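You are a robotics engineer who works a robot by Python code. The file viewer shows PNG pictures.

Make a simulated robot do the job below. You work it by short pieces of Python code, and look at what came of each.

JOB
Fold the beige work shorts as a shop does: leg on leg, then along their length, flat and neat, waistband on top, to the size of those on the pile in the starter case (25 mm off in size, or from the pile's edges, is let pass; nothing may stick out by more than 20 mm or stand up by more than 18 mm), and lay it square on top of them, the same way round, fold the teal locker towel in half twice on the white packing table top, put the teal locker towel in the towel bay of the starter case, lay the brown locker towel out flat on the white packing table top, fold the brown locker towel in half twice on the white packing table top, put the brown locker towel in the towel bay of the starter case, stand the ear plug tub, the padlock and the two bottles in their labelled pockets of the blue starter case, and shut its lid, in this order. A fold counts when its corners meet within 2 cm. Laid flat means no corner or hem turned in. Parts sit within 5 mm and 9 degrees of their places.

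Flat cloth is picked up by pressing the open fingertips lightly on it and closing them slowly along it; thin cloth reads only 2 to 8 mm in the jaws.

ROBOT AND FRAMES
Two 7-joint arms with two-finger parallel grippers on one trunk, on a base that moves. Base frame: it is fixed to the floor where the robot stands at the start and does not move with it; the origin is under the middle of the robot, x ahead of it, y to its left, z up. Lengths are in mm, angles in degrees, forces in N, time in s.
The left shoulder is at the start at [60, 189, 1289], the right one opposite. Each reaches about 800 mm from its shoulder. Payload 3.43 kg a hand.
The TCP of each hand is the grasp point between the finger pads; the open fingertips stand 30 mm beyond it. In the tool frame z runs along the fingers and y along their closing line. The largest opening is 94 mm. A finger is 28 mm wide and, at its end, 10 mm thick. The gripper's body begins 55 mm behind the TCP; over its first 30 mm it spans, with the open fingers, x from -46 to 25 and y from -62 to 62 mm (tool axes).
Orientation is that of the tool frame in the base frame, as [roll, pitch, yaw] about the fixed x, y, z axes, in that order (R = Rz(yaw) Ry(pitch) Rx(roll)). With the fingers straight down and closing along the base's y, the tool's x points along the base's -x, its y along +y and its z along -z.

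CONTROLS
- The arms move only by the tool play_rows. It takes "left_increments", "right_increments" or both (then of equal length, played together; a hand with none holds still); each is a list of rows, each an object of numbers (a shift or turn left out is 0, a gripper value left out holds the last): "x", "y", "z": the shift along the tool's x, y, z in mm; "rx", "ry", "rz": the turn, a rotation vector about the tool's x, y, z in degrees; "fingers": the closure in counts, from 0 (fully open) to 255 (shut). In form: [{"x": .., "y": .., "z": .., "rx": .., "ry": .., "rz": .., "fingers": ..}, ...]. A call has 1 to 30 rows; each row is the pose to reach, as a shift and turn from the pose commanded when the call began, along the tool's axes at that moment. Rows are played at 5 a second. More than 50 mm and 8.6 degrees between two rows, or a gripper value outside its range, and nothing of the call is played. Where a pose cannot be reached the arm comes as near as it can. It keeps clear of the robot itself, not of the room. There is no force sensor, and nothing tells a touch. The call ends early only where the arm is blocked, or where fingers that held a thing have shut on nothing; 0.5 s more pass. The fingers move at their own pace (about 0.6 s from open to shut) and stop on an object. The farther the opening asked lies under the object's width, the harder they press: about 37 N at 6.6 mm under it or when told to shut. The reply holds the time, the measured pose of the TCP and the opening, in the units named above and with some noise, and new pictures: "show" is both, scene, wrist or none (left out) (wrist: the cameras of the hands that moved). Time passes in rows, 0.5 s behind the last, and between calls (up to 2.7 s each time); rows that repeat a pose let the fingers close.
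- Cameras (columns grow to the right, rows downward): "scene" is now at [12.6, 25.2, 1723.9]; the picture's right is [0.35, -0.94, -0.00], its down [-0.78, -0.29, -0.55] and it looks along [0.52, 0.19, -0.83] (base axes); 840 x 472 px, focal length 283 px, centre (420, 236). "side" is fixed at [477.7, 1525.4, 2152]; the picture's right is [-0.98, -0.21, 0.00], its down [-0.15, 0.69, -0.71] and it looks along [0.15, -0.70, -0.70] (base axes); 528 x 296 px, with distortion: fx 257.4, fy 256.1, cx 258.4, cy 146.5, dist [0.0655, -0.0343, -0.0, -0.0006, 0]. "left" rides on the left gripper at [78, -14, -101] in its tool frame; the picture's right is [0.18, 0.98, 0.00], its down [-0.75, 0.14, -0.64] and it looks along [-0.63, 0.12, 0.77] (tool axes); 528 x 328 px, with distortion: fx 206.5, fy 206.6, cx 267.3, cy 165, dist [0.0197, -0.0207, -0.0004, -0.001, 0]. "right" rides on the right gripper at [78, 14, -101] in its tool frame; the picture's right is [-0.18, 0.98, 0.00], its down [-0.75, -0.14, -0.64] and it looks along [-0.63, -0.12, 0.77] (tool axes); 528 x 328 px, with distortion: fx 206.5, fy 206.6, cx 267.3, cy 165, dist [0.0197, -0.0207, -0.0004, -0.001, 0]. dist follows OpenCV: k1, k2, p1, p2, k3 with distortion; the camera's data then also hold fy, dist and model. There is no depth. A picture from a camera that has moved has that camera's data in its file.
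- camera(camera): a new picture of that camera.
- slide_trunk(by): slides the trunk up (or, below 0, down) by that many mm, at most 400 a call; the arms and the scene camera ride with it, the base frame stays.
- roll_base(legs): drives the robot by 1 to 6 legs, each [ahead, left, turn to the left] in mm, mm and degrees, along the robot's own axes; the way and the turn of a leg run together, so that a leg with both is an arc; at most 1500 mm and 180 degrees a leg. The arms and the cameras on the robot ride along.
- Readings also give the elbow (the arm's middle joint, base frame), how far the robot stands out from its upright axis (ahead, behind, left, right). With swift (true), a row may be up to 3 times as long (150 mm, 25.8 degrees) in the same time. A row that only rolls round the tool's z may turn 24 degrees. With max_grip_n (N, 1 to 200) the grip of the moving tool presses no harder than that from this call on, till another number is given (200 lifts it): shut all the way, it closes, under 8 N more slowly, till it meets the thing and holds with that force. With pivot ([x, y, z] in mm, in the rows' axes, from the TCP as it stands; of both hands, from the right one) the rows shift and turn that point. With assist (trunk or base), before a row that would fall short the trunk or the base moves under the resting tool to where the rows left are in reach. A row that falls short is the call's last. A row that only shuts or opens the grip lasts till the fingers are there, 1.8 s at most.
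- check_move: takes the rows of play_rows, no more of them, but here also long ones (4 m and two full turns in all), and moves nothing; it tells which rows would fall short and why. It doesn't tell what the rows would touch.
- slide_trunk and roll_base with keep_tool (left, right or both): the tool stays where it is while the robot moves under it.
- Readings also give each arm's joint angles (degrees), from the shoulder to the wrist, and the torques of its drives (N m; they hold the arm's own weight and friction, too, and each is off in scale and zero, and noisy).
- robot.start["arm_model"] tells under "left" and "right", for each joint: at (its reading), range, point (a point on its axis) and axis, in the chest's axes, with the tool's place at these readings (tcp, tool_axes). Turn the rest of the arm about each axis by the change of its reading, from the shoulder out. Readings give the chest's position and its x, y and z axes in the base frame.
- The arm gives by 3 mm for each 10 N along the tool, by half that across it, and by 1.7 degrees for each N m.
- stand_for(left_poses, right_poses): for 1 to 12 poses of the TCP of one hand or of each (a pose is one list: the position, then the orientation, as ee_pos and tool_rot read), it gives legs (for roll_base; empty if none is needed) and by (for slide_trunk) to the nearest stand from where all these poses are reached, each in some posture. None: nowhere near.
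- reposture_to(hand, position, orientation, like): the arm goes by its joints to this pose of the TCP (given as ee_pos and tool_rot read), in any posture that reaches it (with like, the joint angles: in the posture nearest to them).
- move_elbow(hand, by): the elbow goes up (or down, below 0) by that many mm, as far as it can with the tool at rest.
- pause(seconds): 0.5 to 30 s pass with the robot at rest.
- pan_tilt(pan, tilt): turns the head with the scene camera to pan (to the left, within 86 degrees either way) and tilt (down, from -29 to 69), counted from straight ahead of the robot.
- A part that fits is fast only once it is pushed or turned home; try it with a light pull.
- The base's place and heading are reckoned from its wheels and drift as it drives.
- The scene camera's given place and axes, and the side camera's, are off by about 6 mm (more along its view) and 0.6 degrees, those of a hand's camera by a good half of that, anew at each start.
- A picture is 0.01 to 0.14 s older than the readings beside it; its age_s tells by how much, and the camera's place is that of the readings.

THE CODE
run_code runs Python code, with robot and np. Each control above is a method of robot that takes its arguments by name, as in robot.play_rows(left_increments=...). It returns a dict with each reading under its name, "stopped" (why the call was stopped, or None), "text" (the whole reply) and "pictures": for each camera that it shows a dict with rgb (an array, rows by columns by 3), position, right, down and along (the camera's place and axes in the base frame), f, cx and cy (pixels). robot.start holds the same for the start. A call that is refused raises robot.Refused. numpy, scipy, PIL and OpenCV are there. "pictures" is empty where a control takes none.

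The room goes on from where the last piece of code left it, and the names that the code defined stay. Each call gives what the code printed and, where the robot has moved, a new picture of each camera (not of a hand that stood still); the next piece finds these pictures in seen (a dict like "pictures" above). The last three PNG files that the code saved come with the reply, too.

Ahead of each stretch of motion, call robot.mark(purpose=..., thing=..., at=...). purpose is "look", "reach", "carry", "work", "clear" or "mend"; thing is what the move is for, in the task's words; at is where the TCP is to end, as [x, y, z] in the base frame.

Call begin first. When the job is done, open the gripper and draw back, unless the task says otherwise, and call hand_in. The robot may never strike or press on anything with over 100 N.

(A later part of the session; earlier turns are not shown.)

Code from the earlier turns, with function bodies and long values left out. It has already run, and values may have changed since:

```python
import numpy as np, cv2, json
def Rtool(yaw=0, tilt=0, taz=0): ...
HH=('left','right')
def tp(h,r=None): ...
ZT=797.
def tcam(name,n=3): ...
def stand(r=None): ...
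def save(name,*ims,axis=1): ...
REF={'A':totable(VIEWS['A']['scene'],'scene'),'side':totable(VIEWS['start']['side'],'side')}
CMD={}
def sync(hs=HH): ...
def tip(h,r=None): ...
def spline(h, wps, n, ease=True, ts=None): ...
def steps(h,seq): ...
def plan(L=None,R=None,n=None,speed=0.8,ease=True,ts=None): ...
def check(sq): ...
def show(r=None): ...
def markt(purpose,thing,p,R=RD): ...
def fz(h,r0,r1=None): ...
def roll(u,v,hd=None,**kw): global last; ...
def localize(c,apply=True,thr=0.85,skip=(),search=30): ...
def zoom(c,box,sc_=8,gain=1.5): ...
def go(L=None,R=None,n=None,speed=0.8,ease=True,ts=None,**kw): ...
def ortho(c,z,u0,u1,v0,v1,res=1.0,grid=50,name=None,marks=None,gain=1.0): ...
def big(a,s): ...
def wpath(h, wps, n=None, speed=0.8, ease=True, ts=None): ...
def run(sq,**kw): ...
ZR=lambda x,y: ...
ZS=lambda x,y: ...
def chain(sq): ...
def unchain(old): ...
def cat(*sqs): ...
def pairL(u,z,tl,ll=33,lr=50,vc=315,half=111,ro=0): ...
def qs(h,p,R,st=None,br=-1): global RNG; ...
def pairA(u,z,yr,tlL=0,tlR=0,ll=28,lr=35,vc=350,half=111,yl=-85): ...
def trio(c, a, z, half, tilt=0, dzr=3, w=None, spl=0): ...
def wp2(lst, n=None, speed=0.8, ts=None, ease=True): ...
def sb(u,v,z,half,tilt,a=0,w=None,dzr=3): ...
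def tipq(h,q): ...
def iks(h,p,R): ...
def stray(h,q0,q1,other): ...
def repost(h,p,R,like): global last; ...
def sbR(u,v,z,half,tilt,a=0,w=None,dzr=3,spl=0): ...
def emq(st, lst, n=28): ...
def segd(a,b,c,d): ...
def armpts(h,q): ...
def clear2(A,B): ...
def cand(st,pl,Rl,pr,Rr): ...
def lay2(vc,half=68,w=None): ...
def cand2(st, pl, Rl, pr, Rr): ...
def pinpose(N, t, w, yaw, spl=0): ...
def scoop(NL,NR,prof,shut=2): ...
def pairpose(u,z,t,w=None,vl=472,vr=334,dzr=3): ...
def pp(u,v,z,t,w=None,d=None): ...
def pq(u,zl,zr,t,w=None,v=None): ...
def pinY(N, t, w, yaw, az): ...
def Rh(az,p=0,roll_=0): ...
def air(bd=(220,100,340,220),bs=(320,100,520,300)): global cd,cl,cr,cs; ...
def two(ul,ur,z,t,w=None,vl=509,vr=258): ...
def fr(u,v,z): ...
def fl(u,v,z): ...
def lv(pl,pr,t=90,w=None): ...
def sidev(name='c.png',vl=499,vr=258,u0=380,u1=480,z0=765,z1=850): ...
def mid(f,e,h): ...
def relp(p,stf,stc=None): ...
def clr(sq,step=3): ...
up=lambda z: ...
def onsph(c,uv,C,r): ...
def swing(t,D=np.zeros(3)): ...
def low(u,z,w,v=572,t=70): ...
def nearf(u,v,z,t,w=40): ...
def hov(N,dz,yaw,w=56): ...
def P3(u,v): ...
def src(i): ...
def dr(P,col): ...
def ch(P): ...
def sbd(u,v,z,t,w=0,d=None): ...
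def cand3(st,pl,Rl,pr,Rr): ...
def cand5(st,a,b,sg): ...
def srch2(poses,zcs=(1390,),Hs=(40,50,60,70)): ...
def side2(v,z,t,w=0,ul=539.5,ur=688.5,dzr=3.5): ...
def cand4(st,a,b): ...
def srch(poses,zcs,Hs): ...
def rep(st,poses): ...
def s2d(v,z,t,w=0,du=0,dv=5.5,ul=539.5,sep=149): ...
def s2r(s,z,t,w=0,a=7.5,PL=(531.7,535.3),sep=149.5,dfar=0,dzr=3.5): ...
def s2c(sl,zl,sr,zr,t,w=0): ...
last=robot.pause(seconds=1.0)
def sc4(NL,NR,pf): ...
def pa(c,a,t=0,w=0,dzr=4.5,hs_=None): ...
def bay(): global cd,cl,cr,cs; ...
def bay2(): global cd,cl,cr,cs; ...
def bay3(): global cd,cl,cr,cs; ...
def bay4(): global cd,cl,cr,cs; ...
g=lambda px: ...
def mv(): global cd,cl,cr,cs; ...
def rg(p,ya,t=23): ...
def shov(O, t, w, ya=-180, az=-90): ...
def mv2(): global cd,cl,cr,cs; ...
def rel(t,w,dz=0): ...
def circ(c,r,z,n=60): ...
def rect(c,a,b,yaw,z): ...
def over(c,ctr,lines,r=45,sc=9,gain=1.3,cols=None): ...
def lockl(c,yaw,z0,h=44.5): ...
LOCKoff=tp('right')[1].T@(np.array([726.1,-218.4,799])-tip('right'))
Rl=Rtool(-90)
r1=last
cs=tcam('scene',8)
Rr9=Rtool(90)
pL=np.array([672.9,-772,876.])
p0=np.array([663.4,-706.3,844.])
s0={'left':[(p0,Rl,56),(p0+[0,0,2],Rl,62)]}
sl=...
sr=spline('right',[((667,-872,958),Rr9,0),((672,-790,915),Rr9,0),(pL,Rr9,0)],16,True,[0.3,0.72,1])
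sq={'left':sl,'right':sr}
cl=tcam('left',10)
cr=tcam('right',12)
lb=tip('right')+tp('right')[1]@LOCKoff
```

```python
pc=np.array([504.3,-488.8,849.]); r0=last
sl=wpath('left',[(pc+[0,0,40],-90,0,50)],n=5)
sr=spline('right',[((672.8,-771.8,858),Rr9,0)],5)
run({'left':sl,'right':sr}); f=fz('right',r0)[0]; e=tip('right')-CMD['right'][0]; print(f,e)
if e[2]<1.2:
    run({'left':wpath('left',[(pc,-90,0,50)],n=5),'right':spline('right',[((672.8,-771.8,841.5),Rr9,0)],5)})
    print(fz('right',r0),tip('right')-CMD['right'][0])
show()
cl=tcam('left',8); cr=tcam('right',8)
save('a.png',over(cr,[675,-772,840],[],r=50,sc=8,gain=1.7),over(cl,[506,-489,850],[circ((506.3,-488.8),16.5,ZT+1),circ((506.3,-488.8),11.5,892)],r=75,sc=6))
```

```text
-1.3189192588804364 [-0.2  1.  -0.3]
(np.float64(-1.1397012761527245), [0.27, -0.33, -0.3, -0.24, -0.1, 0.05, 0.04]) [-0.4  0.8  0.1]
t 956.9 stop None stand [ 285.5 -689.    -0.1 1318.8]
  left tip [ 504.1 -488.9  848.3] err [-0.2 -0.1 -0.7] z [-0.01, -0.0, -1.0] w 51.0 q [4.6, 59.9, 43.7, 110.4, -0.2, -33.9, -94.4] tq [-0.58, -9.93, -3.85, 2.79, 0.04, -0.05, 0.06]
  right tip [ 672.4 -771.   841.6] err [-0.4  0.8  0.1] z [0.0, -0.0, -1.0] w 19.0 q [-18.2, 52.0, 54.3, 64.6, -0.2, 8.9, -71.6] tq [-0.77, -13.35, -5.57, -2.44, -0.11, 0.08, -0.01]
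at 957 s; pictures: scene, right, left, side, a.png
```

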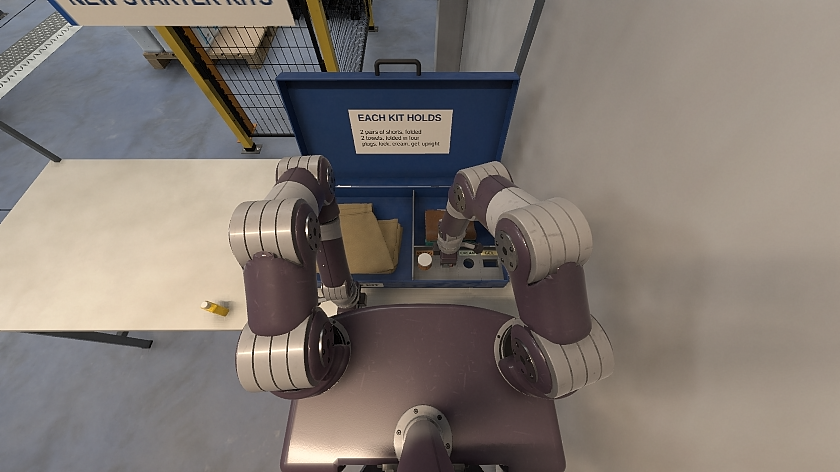

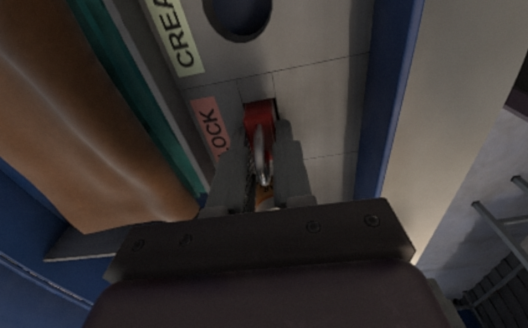

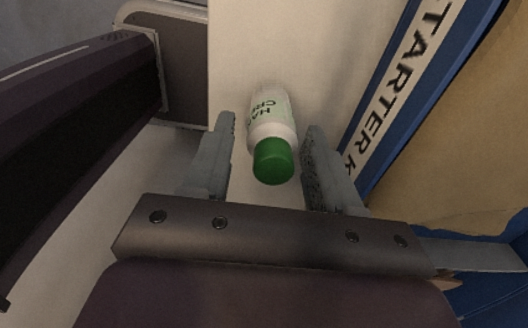

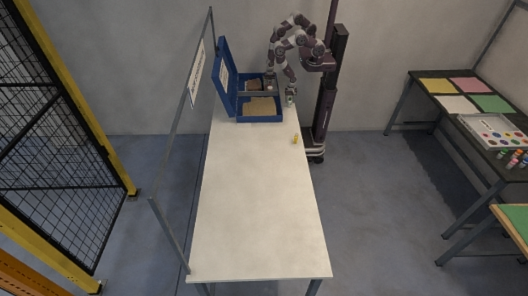

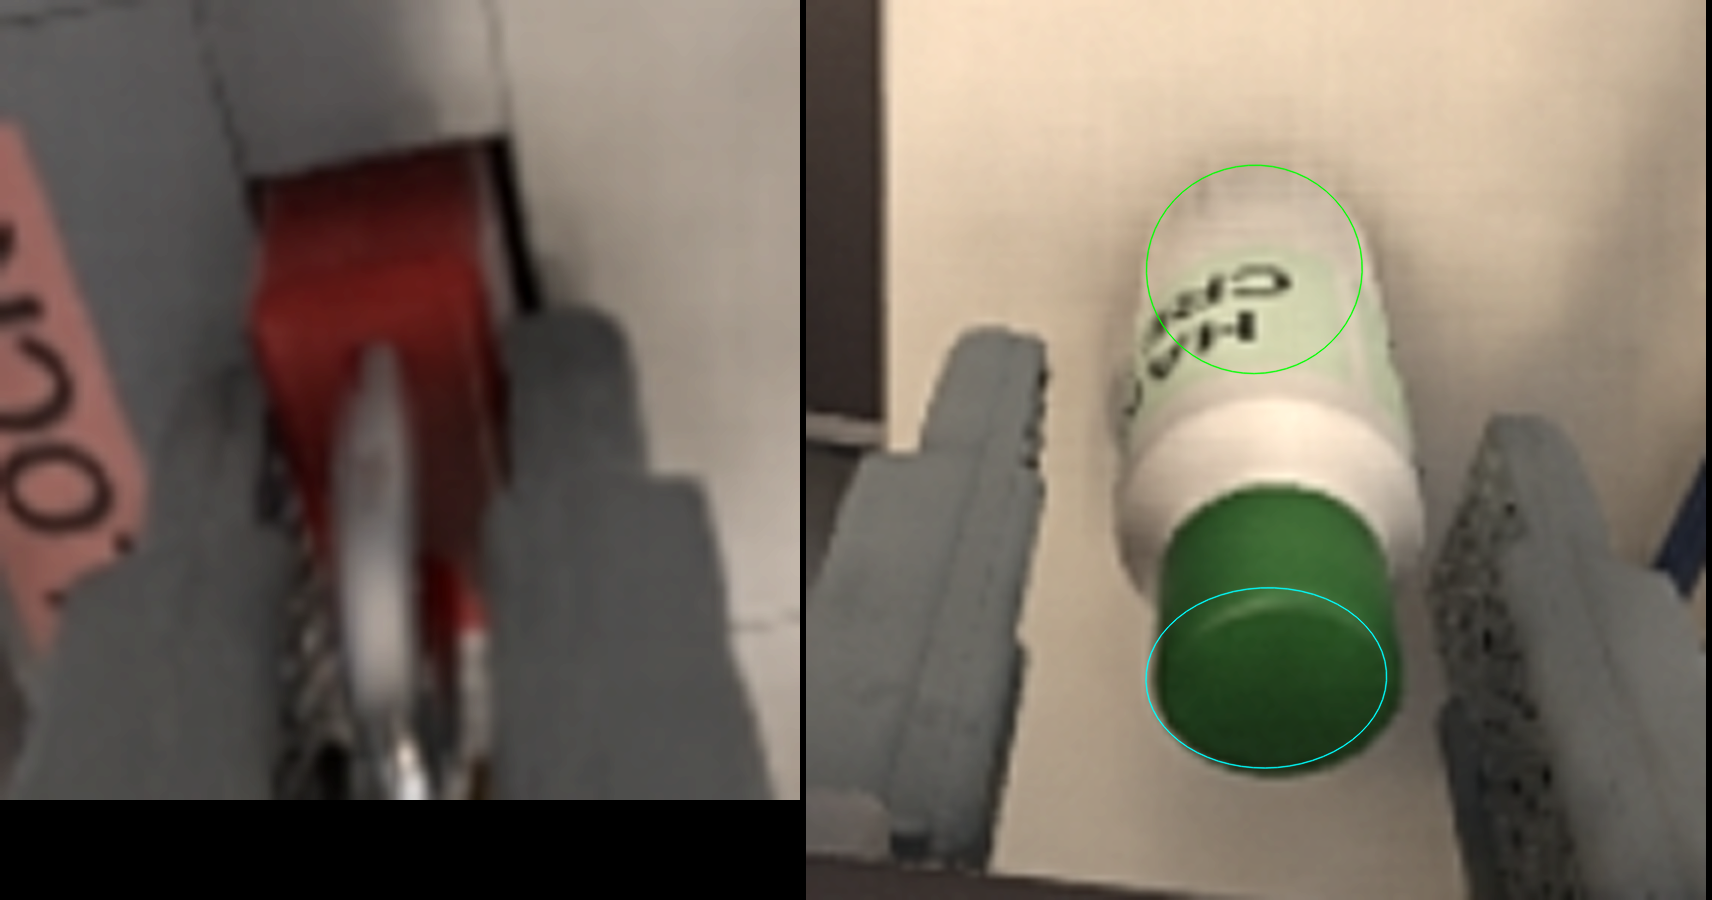

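```python
r1=last; pc=np.array([505,-488.8,849.]); Rc=CMD['left'][1]
run({'left':[(pc,Rc,38),(pc,Rc,0),(pc,Rc,0)],'right':[(np.array([672.8,-771.8,z]),Rr9,0) for z in(840,838.5,838.5)]},max_grip_n=20)
print(fz('right',r1),tip('right')-CMD['right'][0]); show()
cl=tcam('left',8); C2=cl
save('a.png',over(cl,[506,-489,850],[circ((507,-488.8),16.5,ZT+1),circ((507,-488.8),11.7,893)],r=75,sc=7,gain=1.1))
```

```text
(np.float64(2.466257161573235), [0.12, 0.98, 0.29, 0.36, -0.01, -0.12, 0.0]) [-0.1  1.4  1.1]
t 958.0 stop None stand [ 285.5 -689.    -0.1 1318.8]
  left tip [ 504.6 -488.8  848.3] err [-0.4 -0.  -0.7] z [-0.0, -0.01, -1.0] w 32.6 q [4.7, 59.9, 43.8, 110.4, -0.4, -34.1, -94.4] tq [-0.98, -9.41, -3.81, 3.2, 0.09, 0.0, 0.11]
  right tip [ 672.7 -770.4  839.6] err [-0.1  1.4  1.1] z [0.0, 0.0, -1.0] w 19.4 q [-18.2, 52.6, 54.1, 64.1, 0.4, 9.1, -72.2] tq [-0.65, -12.37, -5.28, -2.08, -0.12, -0.04, -0.01]
Traceback (most recent call last):
  File "code438", line 4, in <module>
    cl=tcam('left',8); C2=cl
  File "code14", line 18, in tcam
    raw=cam(name,n); c=totable(raw,name); c['raw']=raw; return c
                       ~~~~~~~^^^^^^^^^^
  File "code14", line 12, in totable
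    c=corr(c,name); R_,O_=(RT0,np.zeros(3)) if name=='side' else (RT,OT)
  File "code13", line 6, in corr
    k=(CAL[name] if cal is None else cal); R=Rc(c); o=np.array(c['position'],float)+R@k[:3]; R=R@Rot.from_rotvec(k[3:],degrees=True).as_matrix()
                                             ~~^^^
TypeError: 'numpy.ndarray' object is not callable
at 958 s; pictures: scene, left, side
```

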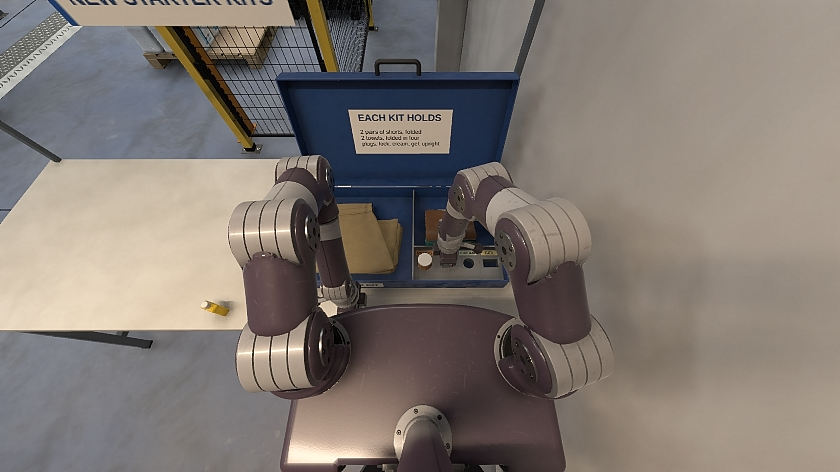

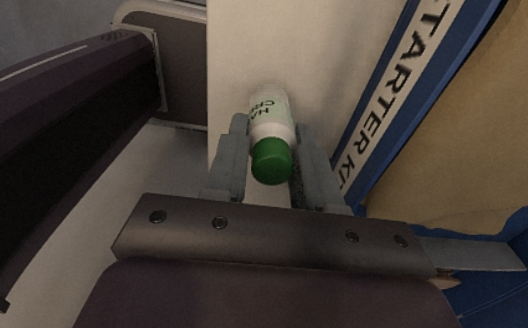

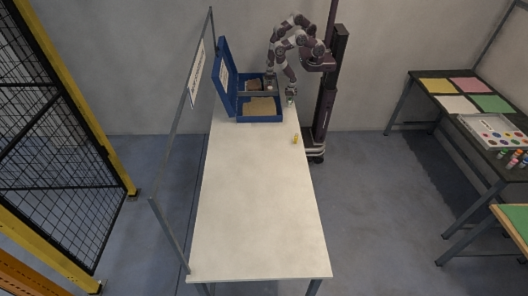

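```python
RcL=CMD['left'][1]
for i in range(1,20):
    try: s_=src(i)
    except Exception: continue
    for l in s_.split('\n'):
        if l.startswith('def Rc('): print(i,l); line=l
exec(line)
cl=tcam('left',8); C2=cl
save('a.png',over(cl,[506,-489,850],[circ((507,-488.8),16.8,ZT+1),circ((507,-488.8),11.7,893)],r=75,sc=7,gain=1.1))
```

```text
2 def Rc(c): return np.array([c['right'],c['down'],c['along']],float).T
at 958 s; pictures: a.png
```

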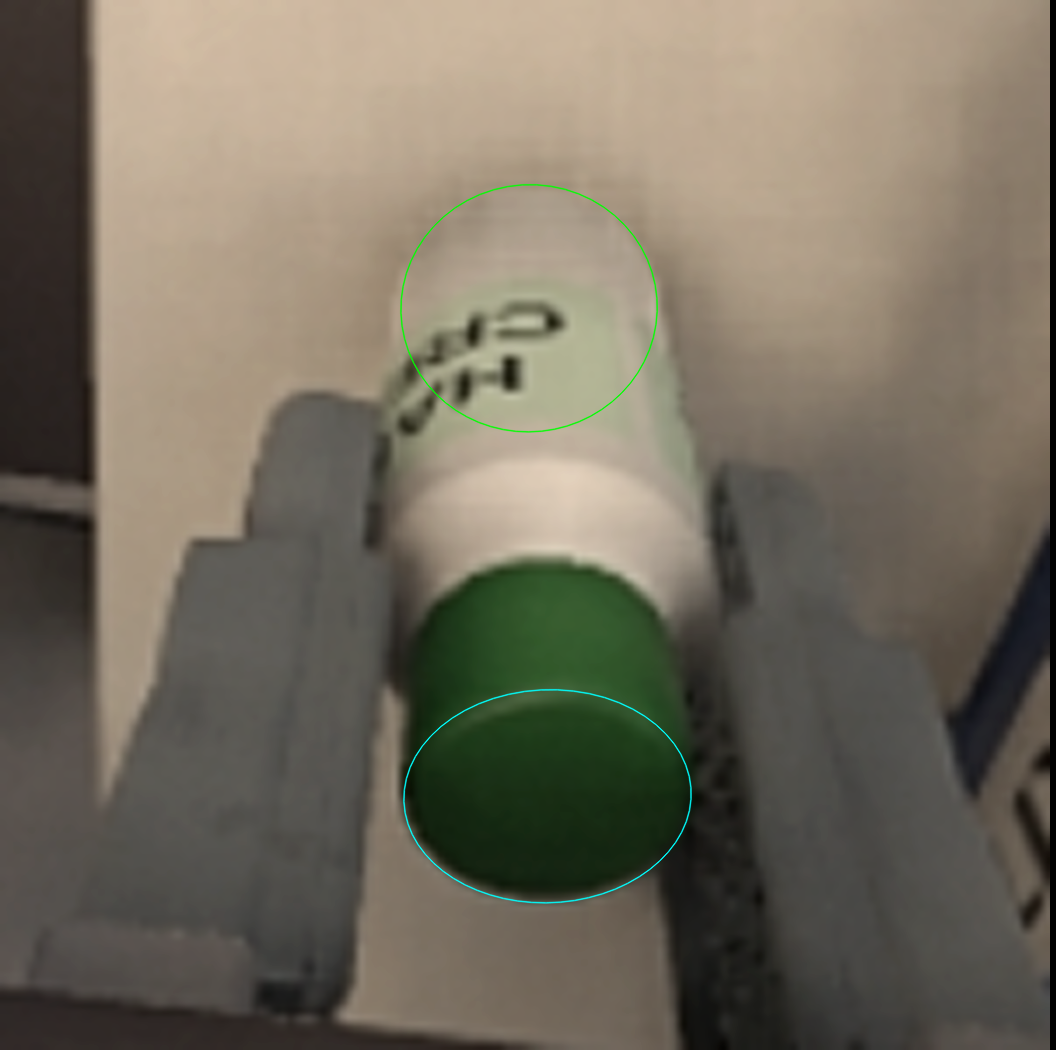

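```python
CRMoff=tp('left')[1].T@(np.array([507,-488.8,798])-tip('left')); print(CRMoff)
pk_c=np.array([666.6,-856.8,829]); pC=pk_c+[0,0,9]-Rl@CRMoff; print(pC)
st=stand()
for pr in[(790,-905,985),(830,-900,1000),(850,-880,1000),(500,-960,960),(560,-1000,960)]:
    print(pr,cand(st,pC,Rl,pr,Rr9),cand(st,pC+[0,40,70],Rl,pr,Rr9))
```

```text
[ 0.3  2.4 50.3]
[ 664.2 -857.1  888.3]
(790, -905, 985) ([-48.0, 64.0, 39.0, 39.0, -0.0, 37.0, -42.0], [3.0, 41.0, 43.0, 61.0, 0.0, 35.0, -93.0], np.int64(135)) ([-45.0, 58.0, 14.0, 81.0, -0.0, 27.0, -45.0], [3.0, 41.0, 43.0, 61.0, 0.0, 35.0, -93.0], np.int64(140))
(830, -900, 1000) ([-48.0, 64.0, 39.0, 39.0, -0.0, 37.0, -42.0], [2.0, 52.0, 24.0, 64.0, 0.0, 40.0, -93.0], np.int64(171)) ([-45.0, 58.0, 14.0, 81.0, -0.0, 27.0, -45.0], [2.0, 52.0, 24.0, 64.0, 0.0, 40.0, -93.0], np.int64(160))
(850, -880, 1000) ([-48.0, 64.0, 39.0, 39.0, -0.0, 37.0, -42.0], [0.0, 52.0, 33.0, 48.0, 0.0, 47.0, -90.0], np.int64(183)) ([-45.0, 58.0, 14.0, 81.0, -0.0, 27.0, -45.0], [0.0, 52.0, 33.0, 48.0, 0.0, 47.0, -90.0], np.int64(143))
(500, -960, 960) ([-48.0, 64.0, 39.0, 39.0, -0.0, 37.0, -42.0], [27.0, 23.0, 55.0, 119.0, -0.0, -17.0, -118.0], np.int64(191)) ([-45.0, 58.0, 14.0, 81.0, -0.0, 27.0, -45.0], [27.0, 23.0, 55.0, 119.0, -0.0, -17.0, -118.0], np.int64(215))
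(560, -1000, 960) ([-48.0, 64.0, 39.0, 39.0, -0.0, 37.0, -42.0], [29.0, 23.0, 54.0, 105.0, -0.0, -2.0, -119.0], np.int64(177)) ([-45.0, 58.0, 14.0, 81.0, -0.0, 27.0, -45.0], [29.0, 23.0, 54.0, 105.0, -0.0, -2.0, -119.0], np.int64(210))
at 958 s; pictures: none, as the robot has not moved
```

```python
p0=np.array([672.8,-771.4,839.5]); markt('clear','padlock',(830,-900,995),Rr9)
run({'right':[(p0,Rr9,30),(p0+[0,0,2],Rr9,36)]})
markt('carry','cream bottle',pC-[0,0,35],Rl)
n=22
sr=spline('right',[(p0+[0,0,68],Rr9,38),((750,-850,965),Rr9,42),((830,-900,995),Rr9,44)],14); sr+= [sr[-1]]*(n-14)
sl=wpath('left',[(pc+[0,0,75],-90,0,0),((560,-580,975),-90,0,0),((655,-790,975),-90,0,0),((664,-855,935),-90,0,0),(pC,-90,0,0)],n=n)
sl[-3:]=[(p,Rl,0) for p,R,w in sl[-3:]]
sq={'left':sl,'right':sr}; print(steps('left',sl),clr(sq,2),check(sq)[:150])
# the bottle's foot against the padlock's shackle, the tub and the case walls
for p,R,w in sl: 
    b=p+R@CRMoff
    if b[1]<-560 or b[0]>555: print(np.round(b).tolist(),end=' ')
```

```text
0.7126639486652706 [(306, -33, 10), (308, -31, 13), (301, -24, 16), (283, -10, 24), (260, -1, 32), (228, 6, 36), (194, 14, 40), (165, 22, 40), (151, 32, 40), (171, 37, 40), (171, 37, 40)] every row is in reach
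[556.0, -568.0, 924.0] [570.0, -594.0, 925.0] [585.0, -622.0, 925.0] [601.0, -651.0, 925.0] [616.0, -681.0, 925.0] [630.0, -710.0, 925.0] [642.0, -739.0, 925.0] [652.0, -766.0, 925.0] [658.0, -791.0, 925.0] [662.0, -819.0, 917.0] [665.0, -843.0, 902.0] [666.0, -854.0, 886.0] [666.0, -856.0, 870.0] [667.0, -857.0, 853.0] [667.0, -857.0, 838.0]
at 959 s; pictures: scene, right, side
```

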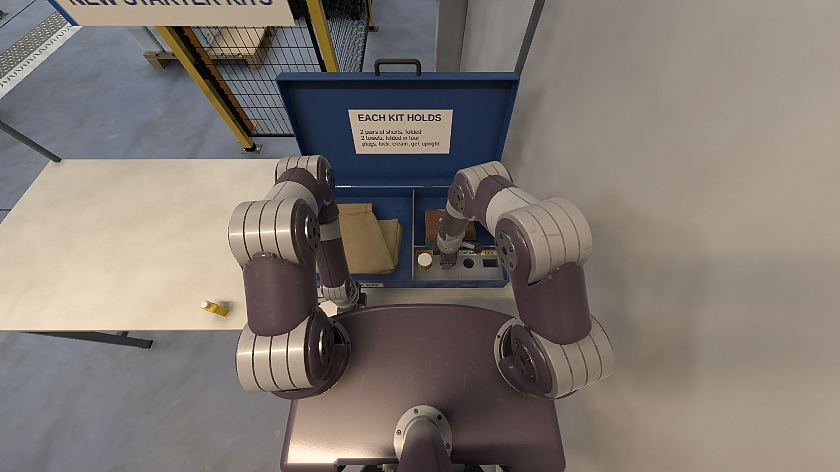

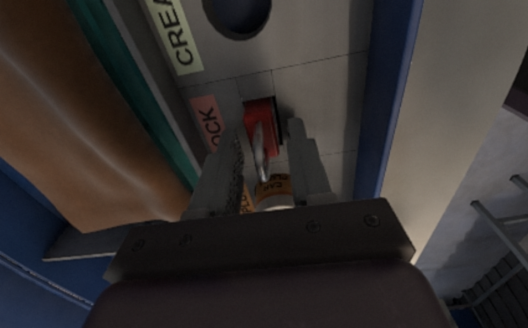

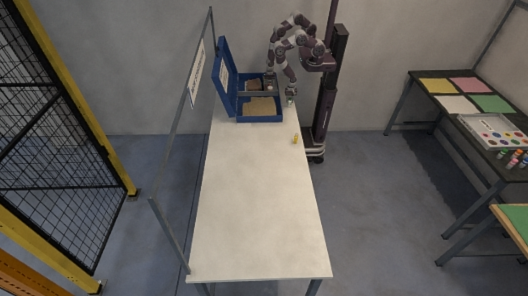

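```python
run(sq); show()
cl=tcam('left',12); C3=cl; cb=tip('left')+tp('left')[1]@CRMoff; print(cb,cl['position'])
save('a.png',over(cl,[666,-857,845],[circ((666.6,-856.8),18.7,829),circ(cb,16.7,cb[2])],r=48,sc=9,gain=1.7),ortho(cl,829,630,720,-890,-810,0.1,10,gain=1.9))
```

```text
t 964.3 stop None stand [ 285.5 -689.    -0.1 1318.8]
  left tip [ 664.4 -856.8  888.7] err [0.2 0.3 0.4] z [0.0, -0.0, -1.0] w 32.6 q [-48.0, 74.6, 9.1, 67.2, -0.3, 28.9, -41.8] tq [-0.6, -15.79, -12.15, -2.97, 0.0, 0.12, 0.09]
  right tip [ 829.5 -898.6  995.8] err [-0.5  1.4  0.8] z [-0.0, -0.0, -1.0] w 42.5 q [2.0, 48.1, 33.9, 56.8, -0.3, 41.1, -91.9] tq [-0.69, -15.13, -8.17, -4.93, -0.13, 0.14, -0.05]
[ 666.9 -856.5  838.4] [ 648.9 -780.1 1021. ]
at 964 s; pictures: scene, right, left, side, a.png
```

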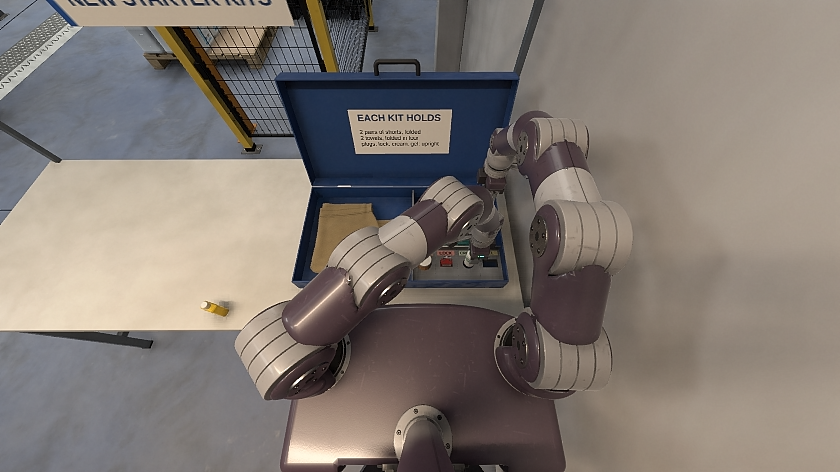

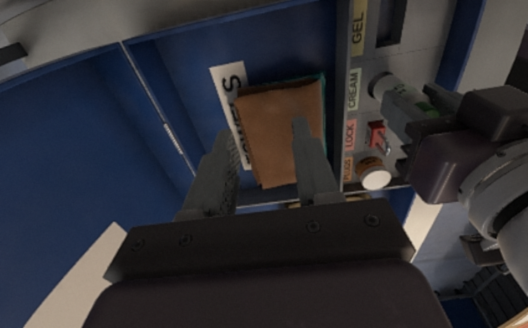

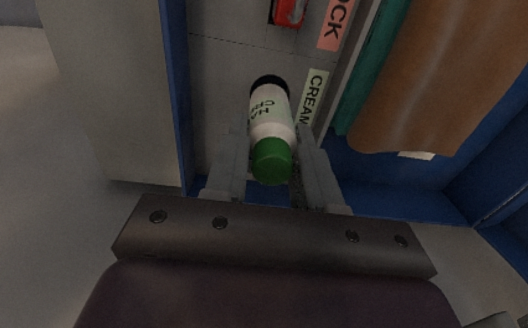

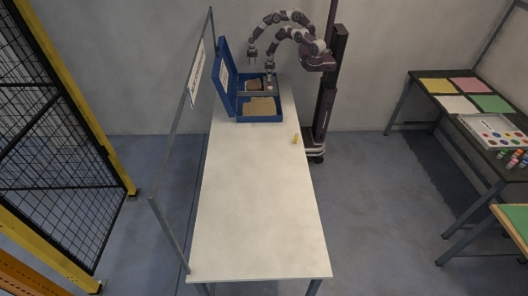

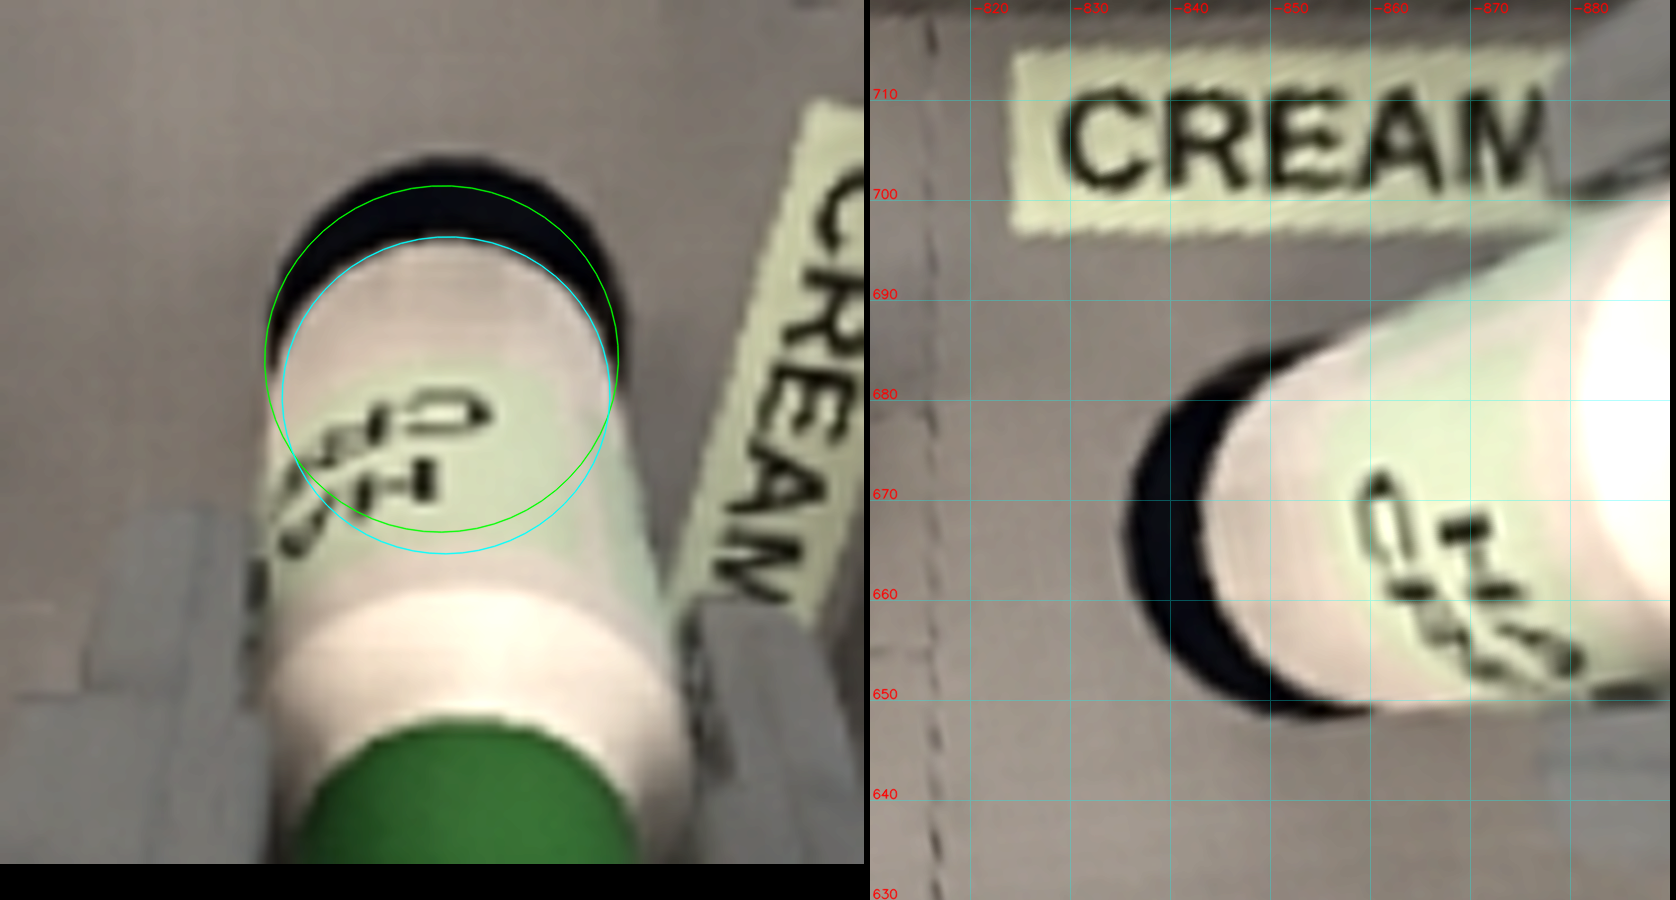

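```python
r0=last; q=np.array([664.7,-854.9,0])
run({'left':[(q+[0,0,z],Rl,0) for z in(886,882,877,872)]}); e=tip('left')-CMD['left'][0]; print(fz('left',r0),e)
if e[2]<1.2:
    go([(q+[0,0,855],Rl,0)],None,n=4); r1=last; print(fz('left',r0),tip('left')-CMD['left'][0])
    for z in(852.5,850.5,848.5):
        run({'left':[(q+[0,0,z],Rl,0)]}); f,_=fz('left',r1); e=tip('left')[2]-z; print(z,f,e)
        if e>1.0: break
show(); cl=tcam('left',6); save('a.png',over(cl,[666,-857,845],[],r=60,sc=7,gain=1.7))
```

```text
(np.float64(-0.7187639017091487), [0.13, -0.82, 0.19, 0.46, -0.01, -0.18, -0.03]) [ 0.4  0.8 -0.4]
(np.float64(-0.06708234062195778), [-0.23, 0.03, -0.3, 0.36, 0.02, -0.03, -0.09]) [0.1 0.1 0.4]
852.5 -0.7555606646314812 -0.2999086148670358
850.5 0.22406193729352886 0.400091385132896
848.5 2.5859027475460605 1.400091385132896
t 968.6 stop None stand [ 285.5 -689.    -0.1 1318.9]
  left tip [ 664.9 -854.5  849.9] err [0.2 0.4 1.4] z [0.0, 0.0, -1.0] w 32.6 q [-47.7, 81.6, 8.6, 61.2, -0.3, 28.5, -42.0] tq [-0.48, -14.89, -11.01, -2.34, -0.01, -0.04, 0.05]
  right tip [ 829.7 -898.8  995.4] err [-0.3  1.2  0.4] z [-0.0, -0.0, -1.0] w 42.5 q [2.1, 48.2, 33.8, 56.7, -0.2, 41.1, -91.9] tq [-0.39, -15.01, -8.16, -5.0, -0.13, 0.04, 0.01]
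at 969 s; pictures: scene, left, side, a.png
```

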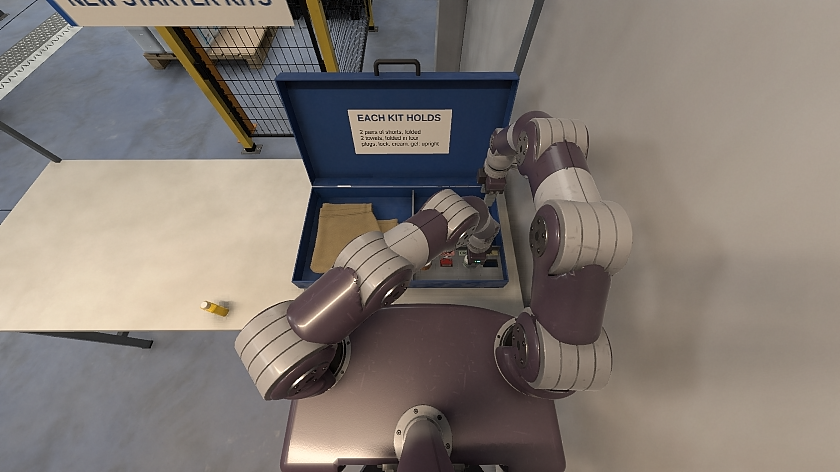

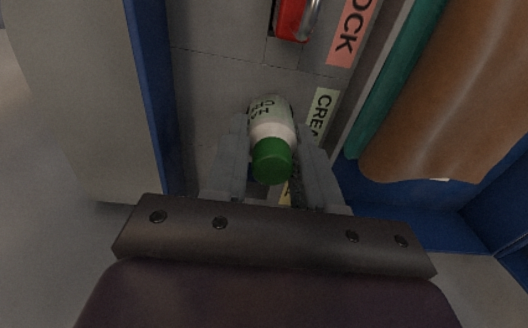

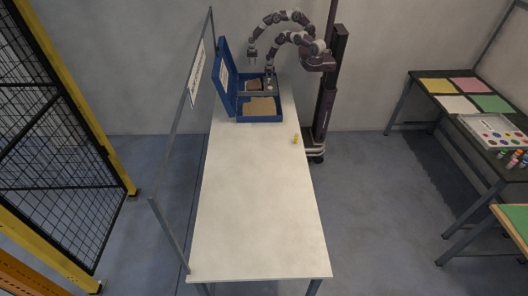

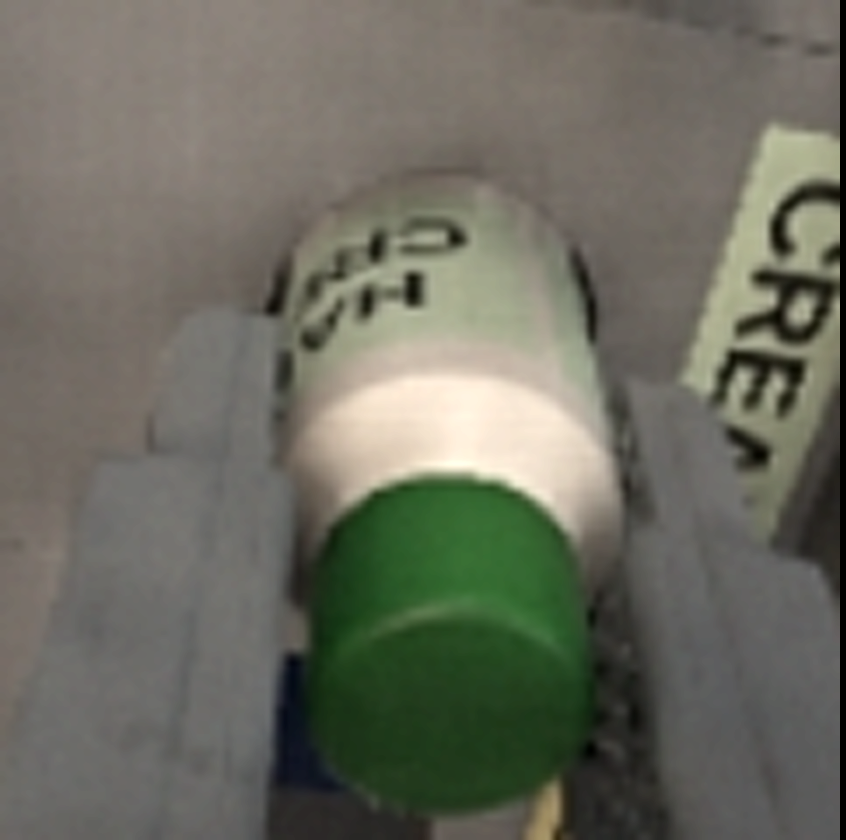

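```python
p0=np.array([664.7,-854.9,850.]); markt('clear','cream bottle',(665,-400,980),Rl)
run({'left':[(p0,Rl,44),(p0+[0,0,2],Rl,50)]})
stC=(195,-135,0,1319); hd=stand()[2]; Rg=Rtool(67)
pl=relp([585,150,980],stC); pr=relp([512,-36,950],stC)
markt('reach','gel bottle',(512,-36,845),Rg)
n=18
sl=spline('left',[(p0+[0,0,68],Rl,50),((668,-760,965),Rl,50),(pl,Rtool(-90+hd),50)],n)
sr=spline('right',[((828,-898,995),Rr9,44),((760,-820,985),Rtool(84),44),(pr,Rtool(67+hd),46)],n,True,[0.3,0.58,1])
sq={'left':sl,'right':sr}; print([steps(h,sq[h]) for h in HH],clr(sq,2),check(sq)[:150])
```

```text
[np.float64(0.829389439532456), np.float64(0.8107319365962998)] [(170, 30, 41), (153, 30, 41), (172, 22, 41), (201, 15, 36), (206, 9, 28), (206, 6, 21), (201, 5, 17), (198, 6, 17), (200, 8, 18)] every row is in reach
at 969 s; pictures: scene, left, side
```

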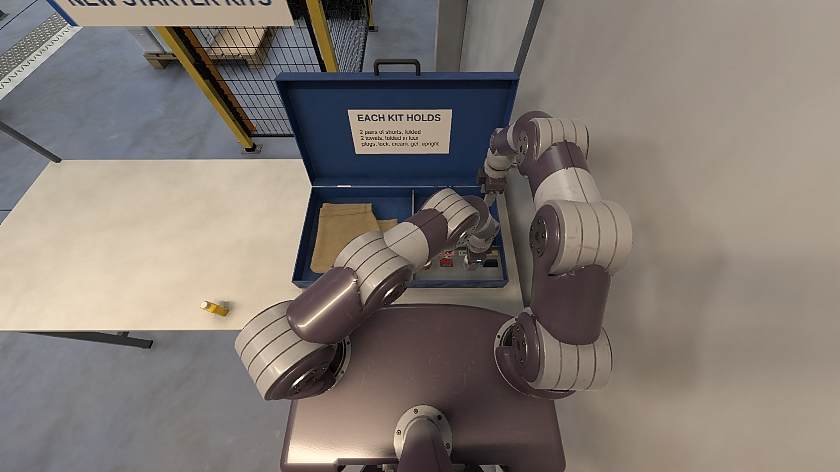

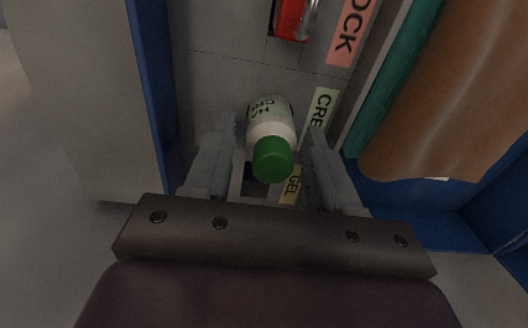

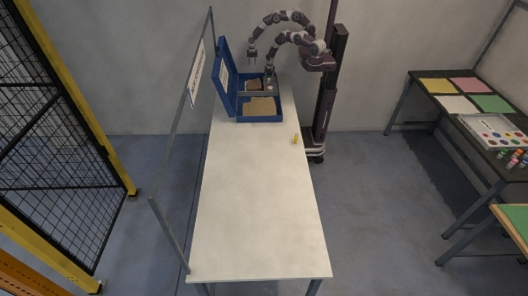

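```python
run(sq)
cs=tcam('scene',6); im0=ortho(cs,829,600,760,-980,-640,0.3,50,gain=1.4)
roll(*stC[:3]); cs=localize(tcam('scene',4),search=45,skip=('shNL','towL','towR')); sync(); show()
cr=tcam('right',10); G1=cr; print(cr['position'])
save('a.png',ortho(cr,ZT+2,470,560,-80,10,0.12,10,gain=1.2),ortho(cr,866,470,560,-80,10,0.12,10,gain=1.2))
save('b.png',im0)
```

```text
too few landmarks ['tabFL 0.91'] [[449.2 929.6]] [[442. 925.]]
t 978.0 stop None stand [ 196.1 -137.2    0.3 1318.8]
  left tip [581.9 152.9 979.2] err [0. 0. 0.] z [-0.0, -0.0, -1.0] w 49.6 q [16.3, 40.0, 25.5, 103.8, 0.0, 10.7, -106.3] tq [-1.35, -12.1, -9.75, -1.62, -0.11, -0.01, 0.1]
  right tip [510.2 -32.4 949.2] err [0. 0. 0.] z [-0.0, -0.0, -1.0] w 45.6 q [-48.2, 37.2, 47.9, 73.6, 0.2, 21.3, -19.2] tq [-0.18, -13.21, -6.71, -2.96, -0.07, -0.02, -0.02]
[ 466.5  -98.3 1079.7]
at 978 s; pictures: scene, right, left, side, a.png, b.png
```

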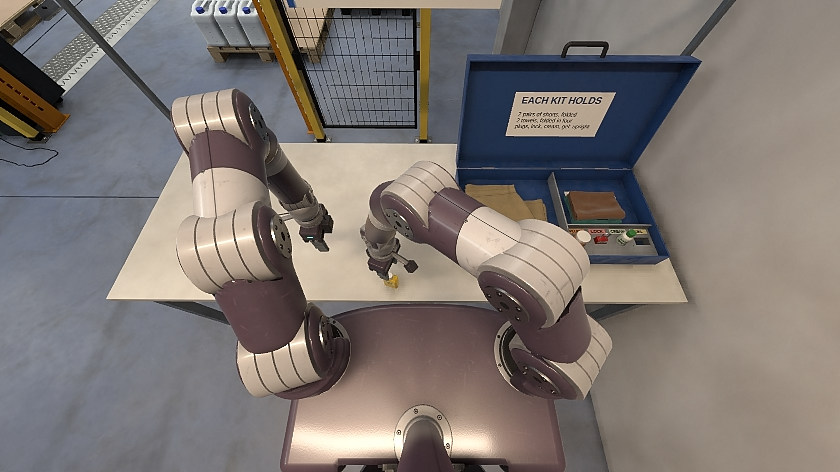

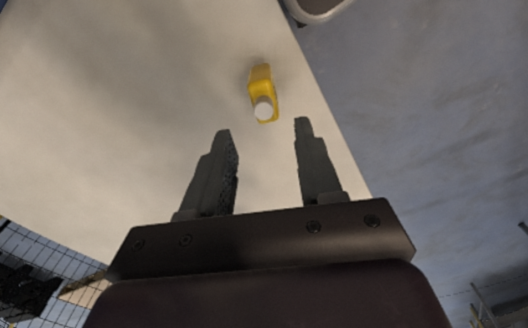

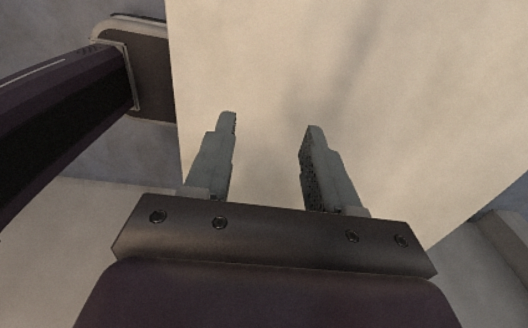

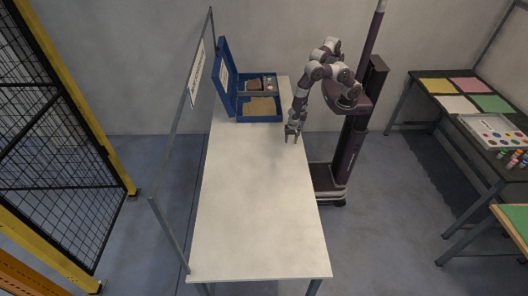

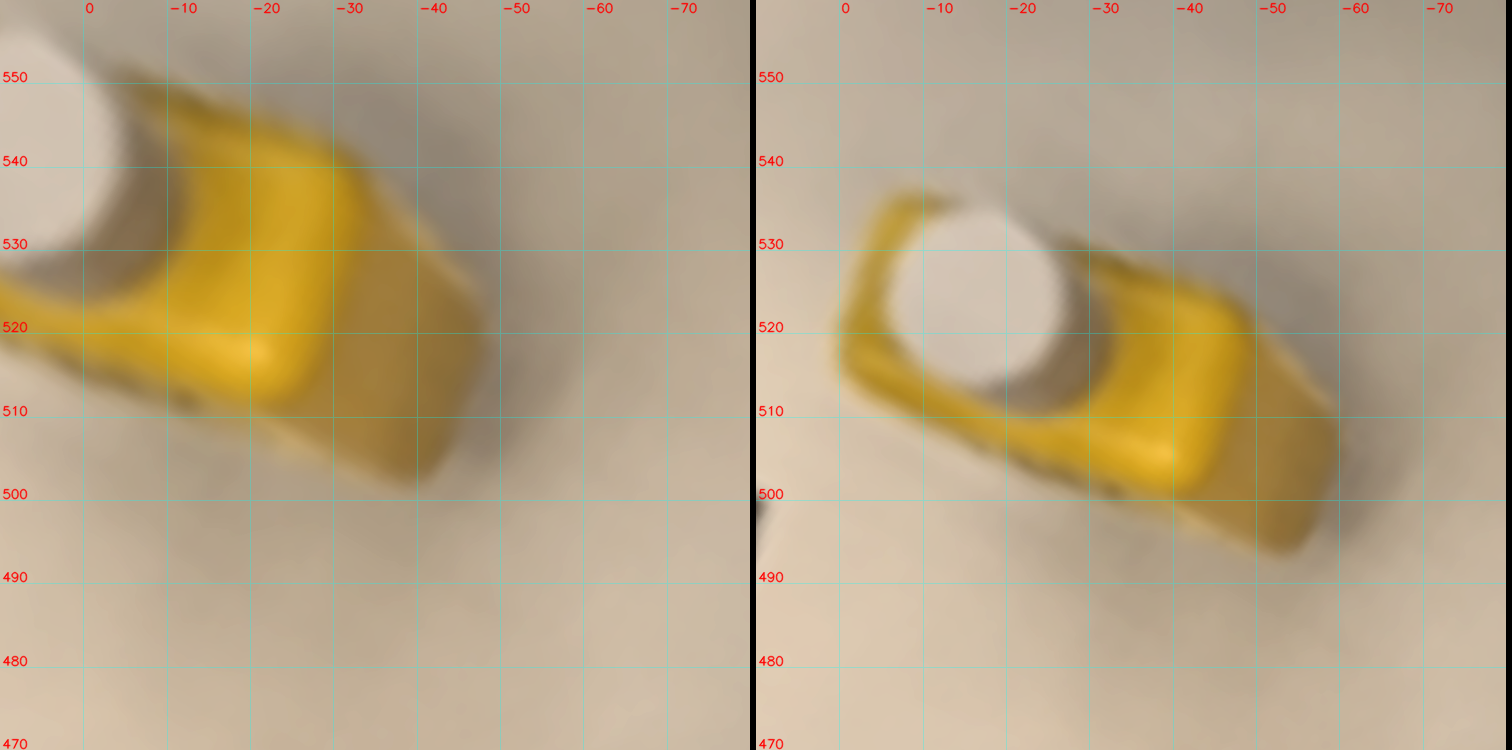

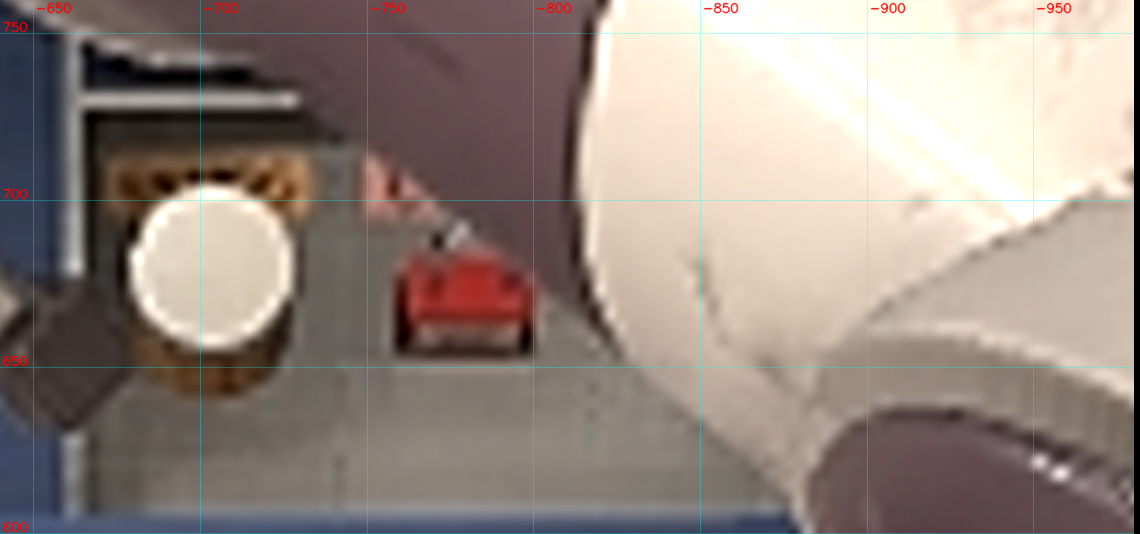

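```python
import inspect
show()
```

```text
t 978.0 stop None stand [ 196.1 -137.2    0.3 1318.8]
  left tip [581.9 152.9 979.2] err [0. 0. 0.] z [-0.0, -0.0, -1.0] w 49.6 q [16.3, 40.0, 25.5, 103.8, 0.0, 10.7, -106.3] tq [-1.35, -12.1, -9.75, -1.62, -0.11, -0.01, 0.1]
  right tip [510.2 -32.4 949.2] err [0. 0. 0.] z [-0.0, -0.0, -1.0] w 45.6 q [-48.2, 37.2, 47.9, 73.6, 0.2, 21.3, -19.2] tq [-0.18, -13.21, -6.71, -2.96, -0.07, -0.02, -0.02]
at 978 s; pictures: none, as the robot has not moved
```

```python
import linecache
ks=[k for k in linecache.cache.keys() if 'py' not in k[-3:]]
print(ks[-20:])
c=tcam('right',4)
gc=np.array([518,-24.5,0.])
save('g1.png',over(c,[518,-24.5,860],[rect(gc,25,47,-19.5,865),circ(gc,10.5,883),rect(gc,25,47,-19.5,799)],r=60,sc=7),big(c['rgb'],2) if False else zoom(c,(0,0,528,328),2,1.2))
```

```text
['code428', 'code429', 'code430', 'code431', 'code432', 'code433', 'code434', 'code435', 'code436', 'code437', 'code438', 'code439', 'code440', 'code441', 'code442', 'code443', 'code444', 'code445', 'code446', 'code447']
at 978 s; pictures: g1.png
```

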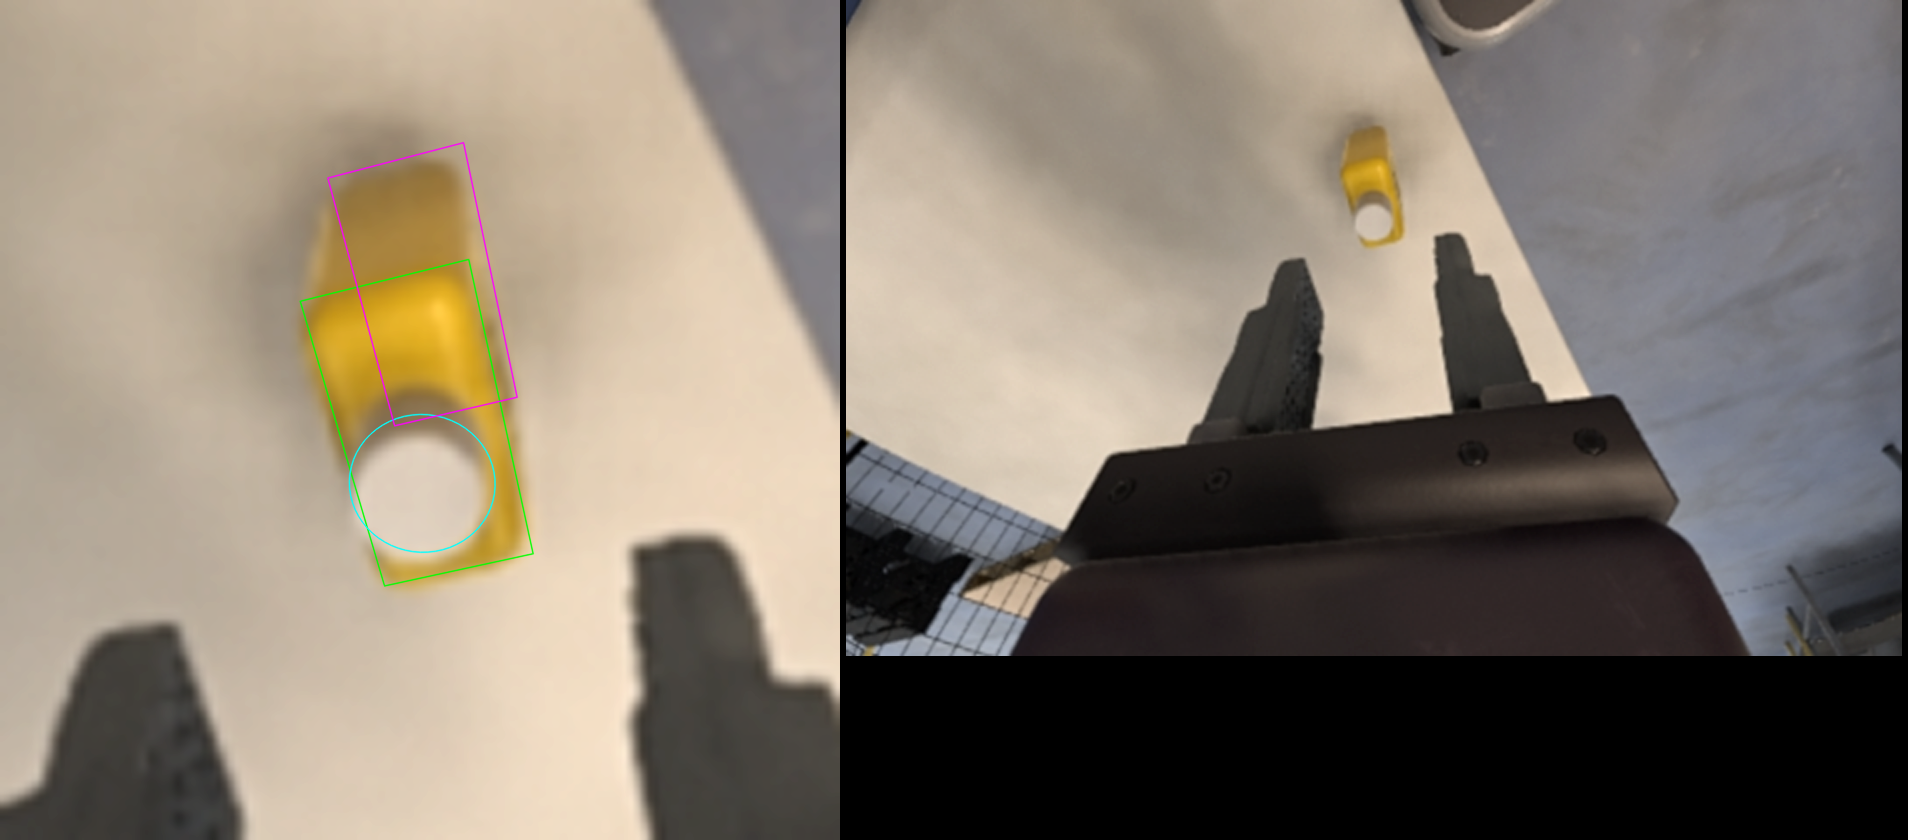

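```python
Rg=Rtool(70.5); pg=np.array([514.7,-23.0,849.])
markt('reach','gel bottle',pg,Rg)
r0=last
go(None,[(pg+[0,0,48],Rg,44),(pg,Rg,44)],n=8); show(); print(fz('right',r0))
cr=tcam('right',8); G2=cr
gc=np.array([517.5,-24,0.])
save('a.png',over(cr,[518,-24.5,850],[rect(gc,25,47,-19.5,865),circ(gc,10.5,884),rect(gc,25,47,-19.5,799)],r=85,sc=5,gain=1.2))
```

```text
t 980.0 stop None stand [ 196.2 -137.2    0.3 1318.8]
  left tip [582.1 152.1 979.3] err [ 0.2 -0.9  0.1] z [-0.0, -0.0, -1.0] w 49.6 q [16.2, 40.0, 25.5, 103.9, -0.1, 10.7, -106.1] tq [-0.46, -11.94, -9.54, -0.98, -0.03, 0.02, 0.05]
  right tip [515.  -23.8 849.2] err [ 0.3 -0.8  0.2] z [-0.0, -0.0, -1.0] w 45.6 q [-48.7, 58.5, 44.8, 58.6, 0.1, 18.1, -21.3] tq [-0.87, -14.39, -5.86, -2.89, -0.12, 0.06, 0.08]
(np.float64(-0.981476470913162), [-0.69, -1.18, 0.85, 0.07, -0.05, 0.08, 0.1])
at 980 s; pictures: scene, right, side, a.png
```

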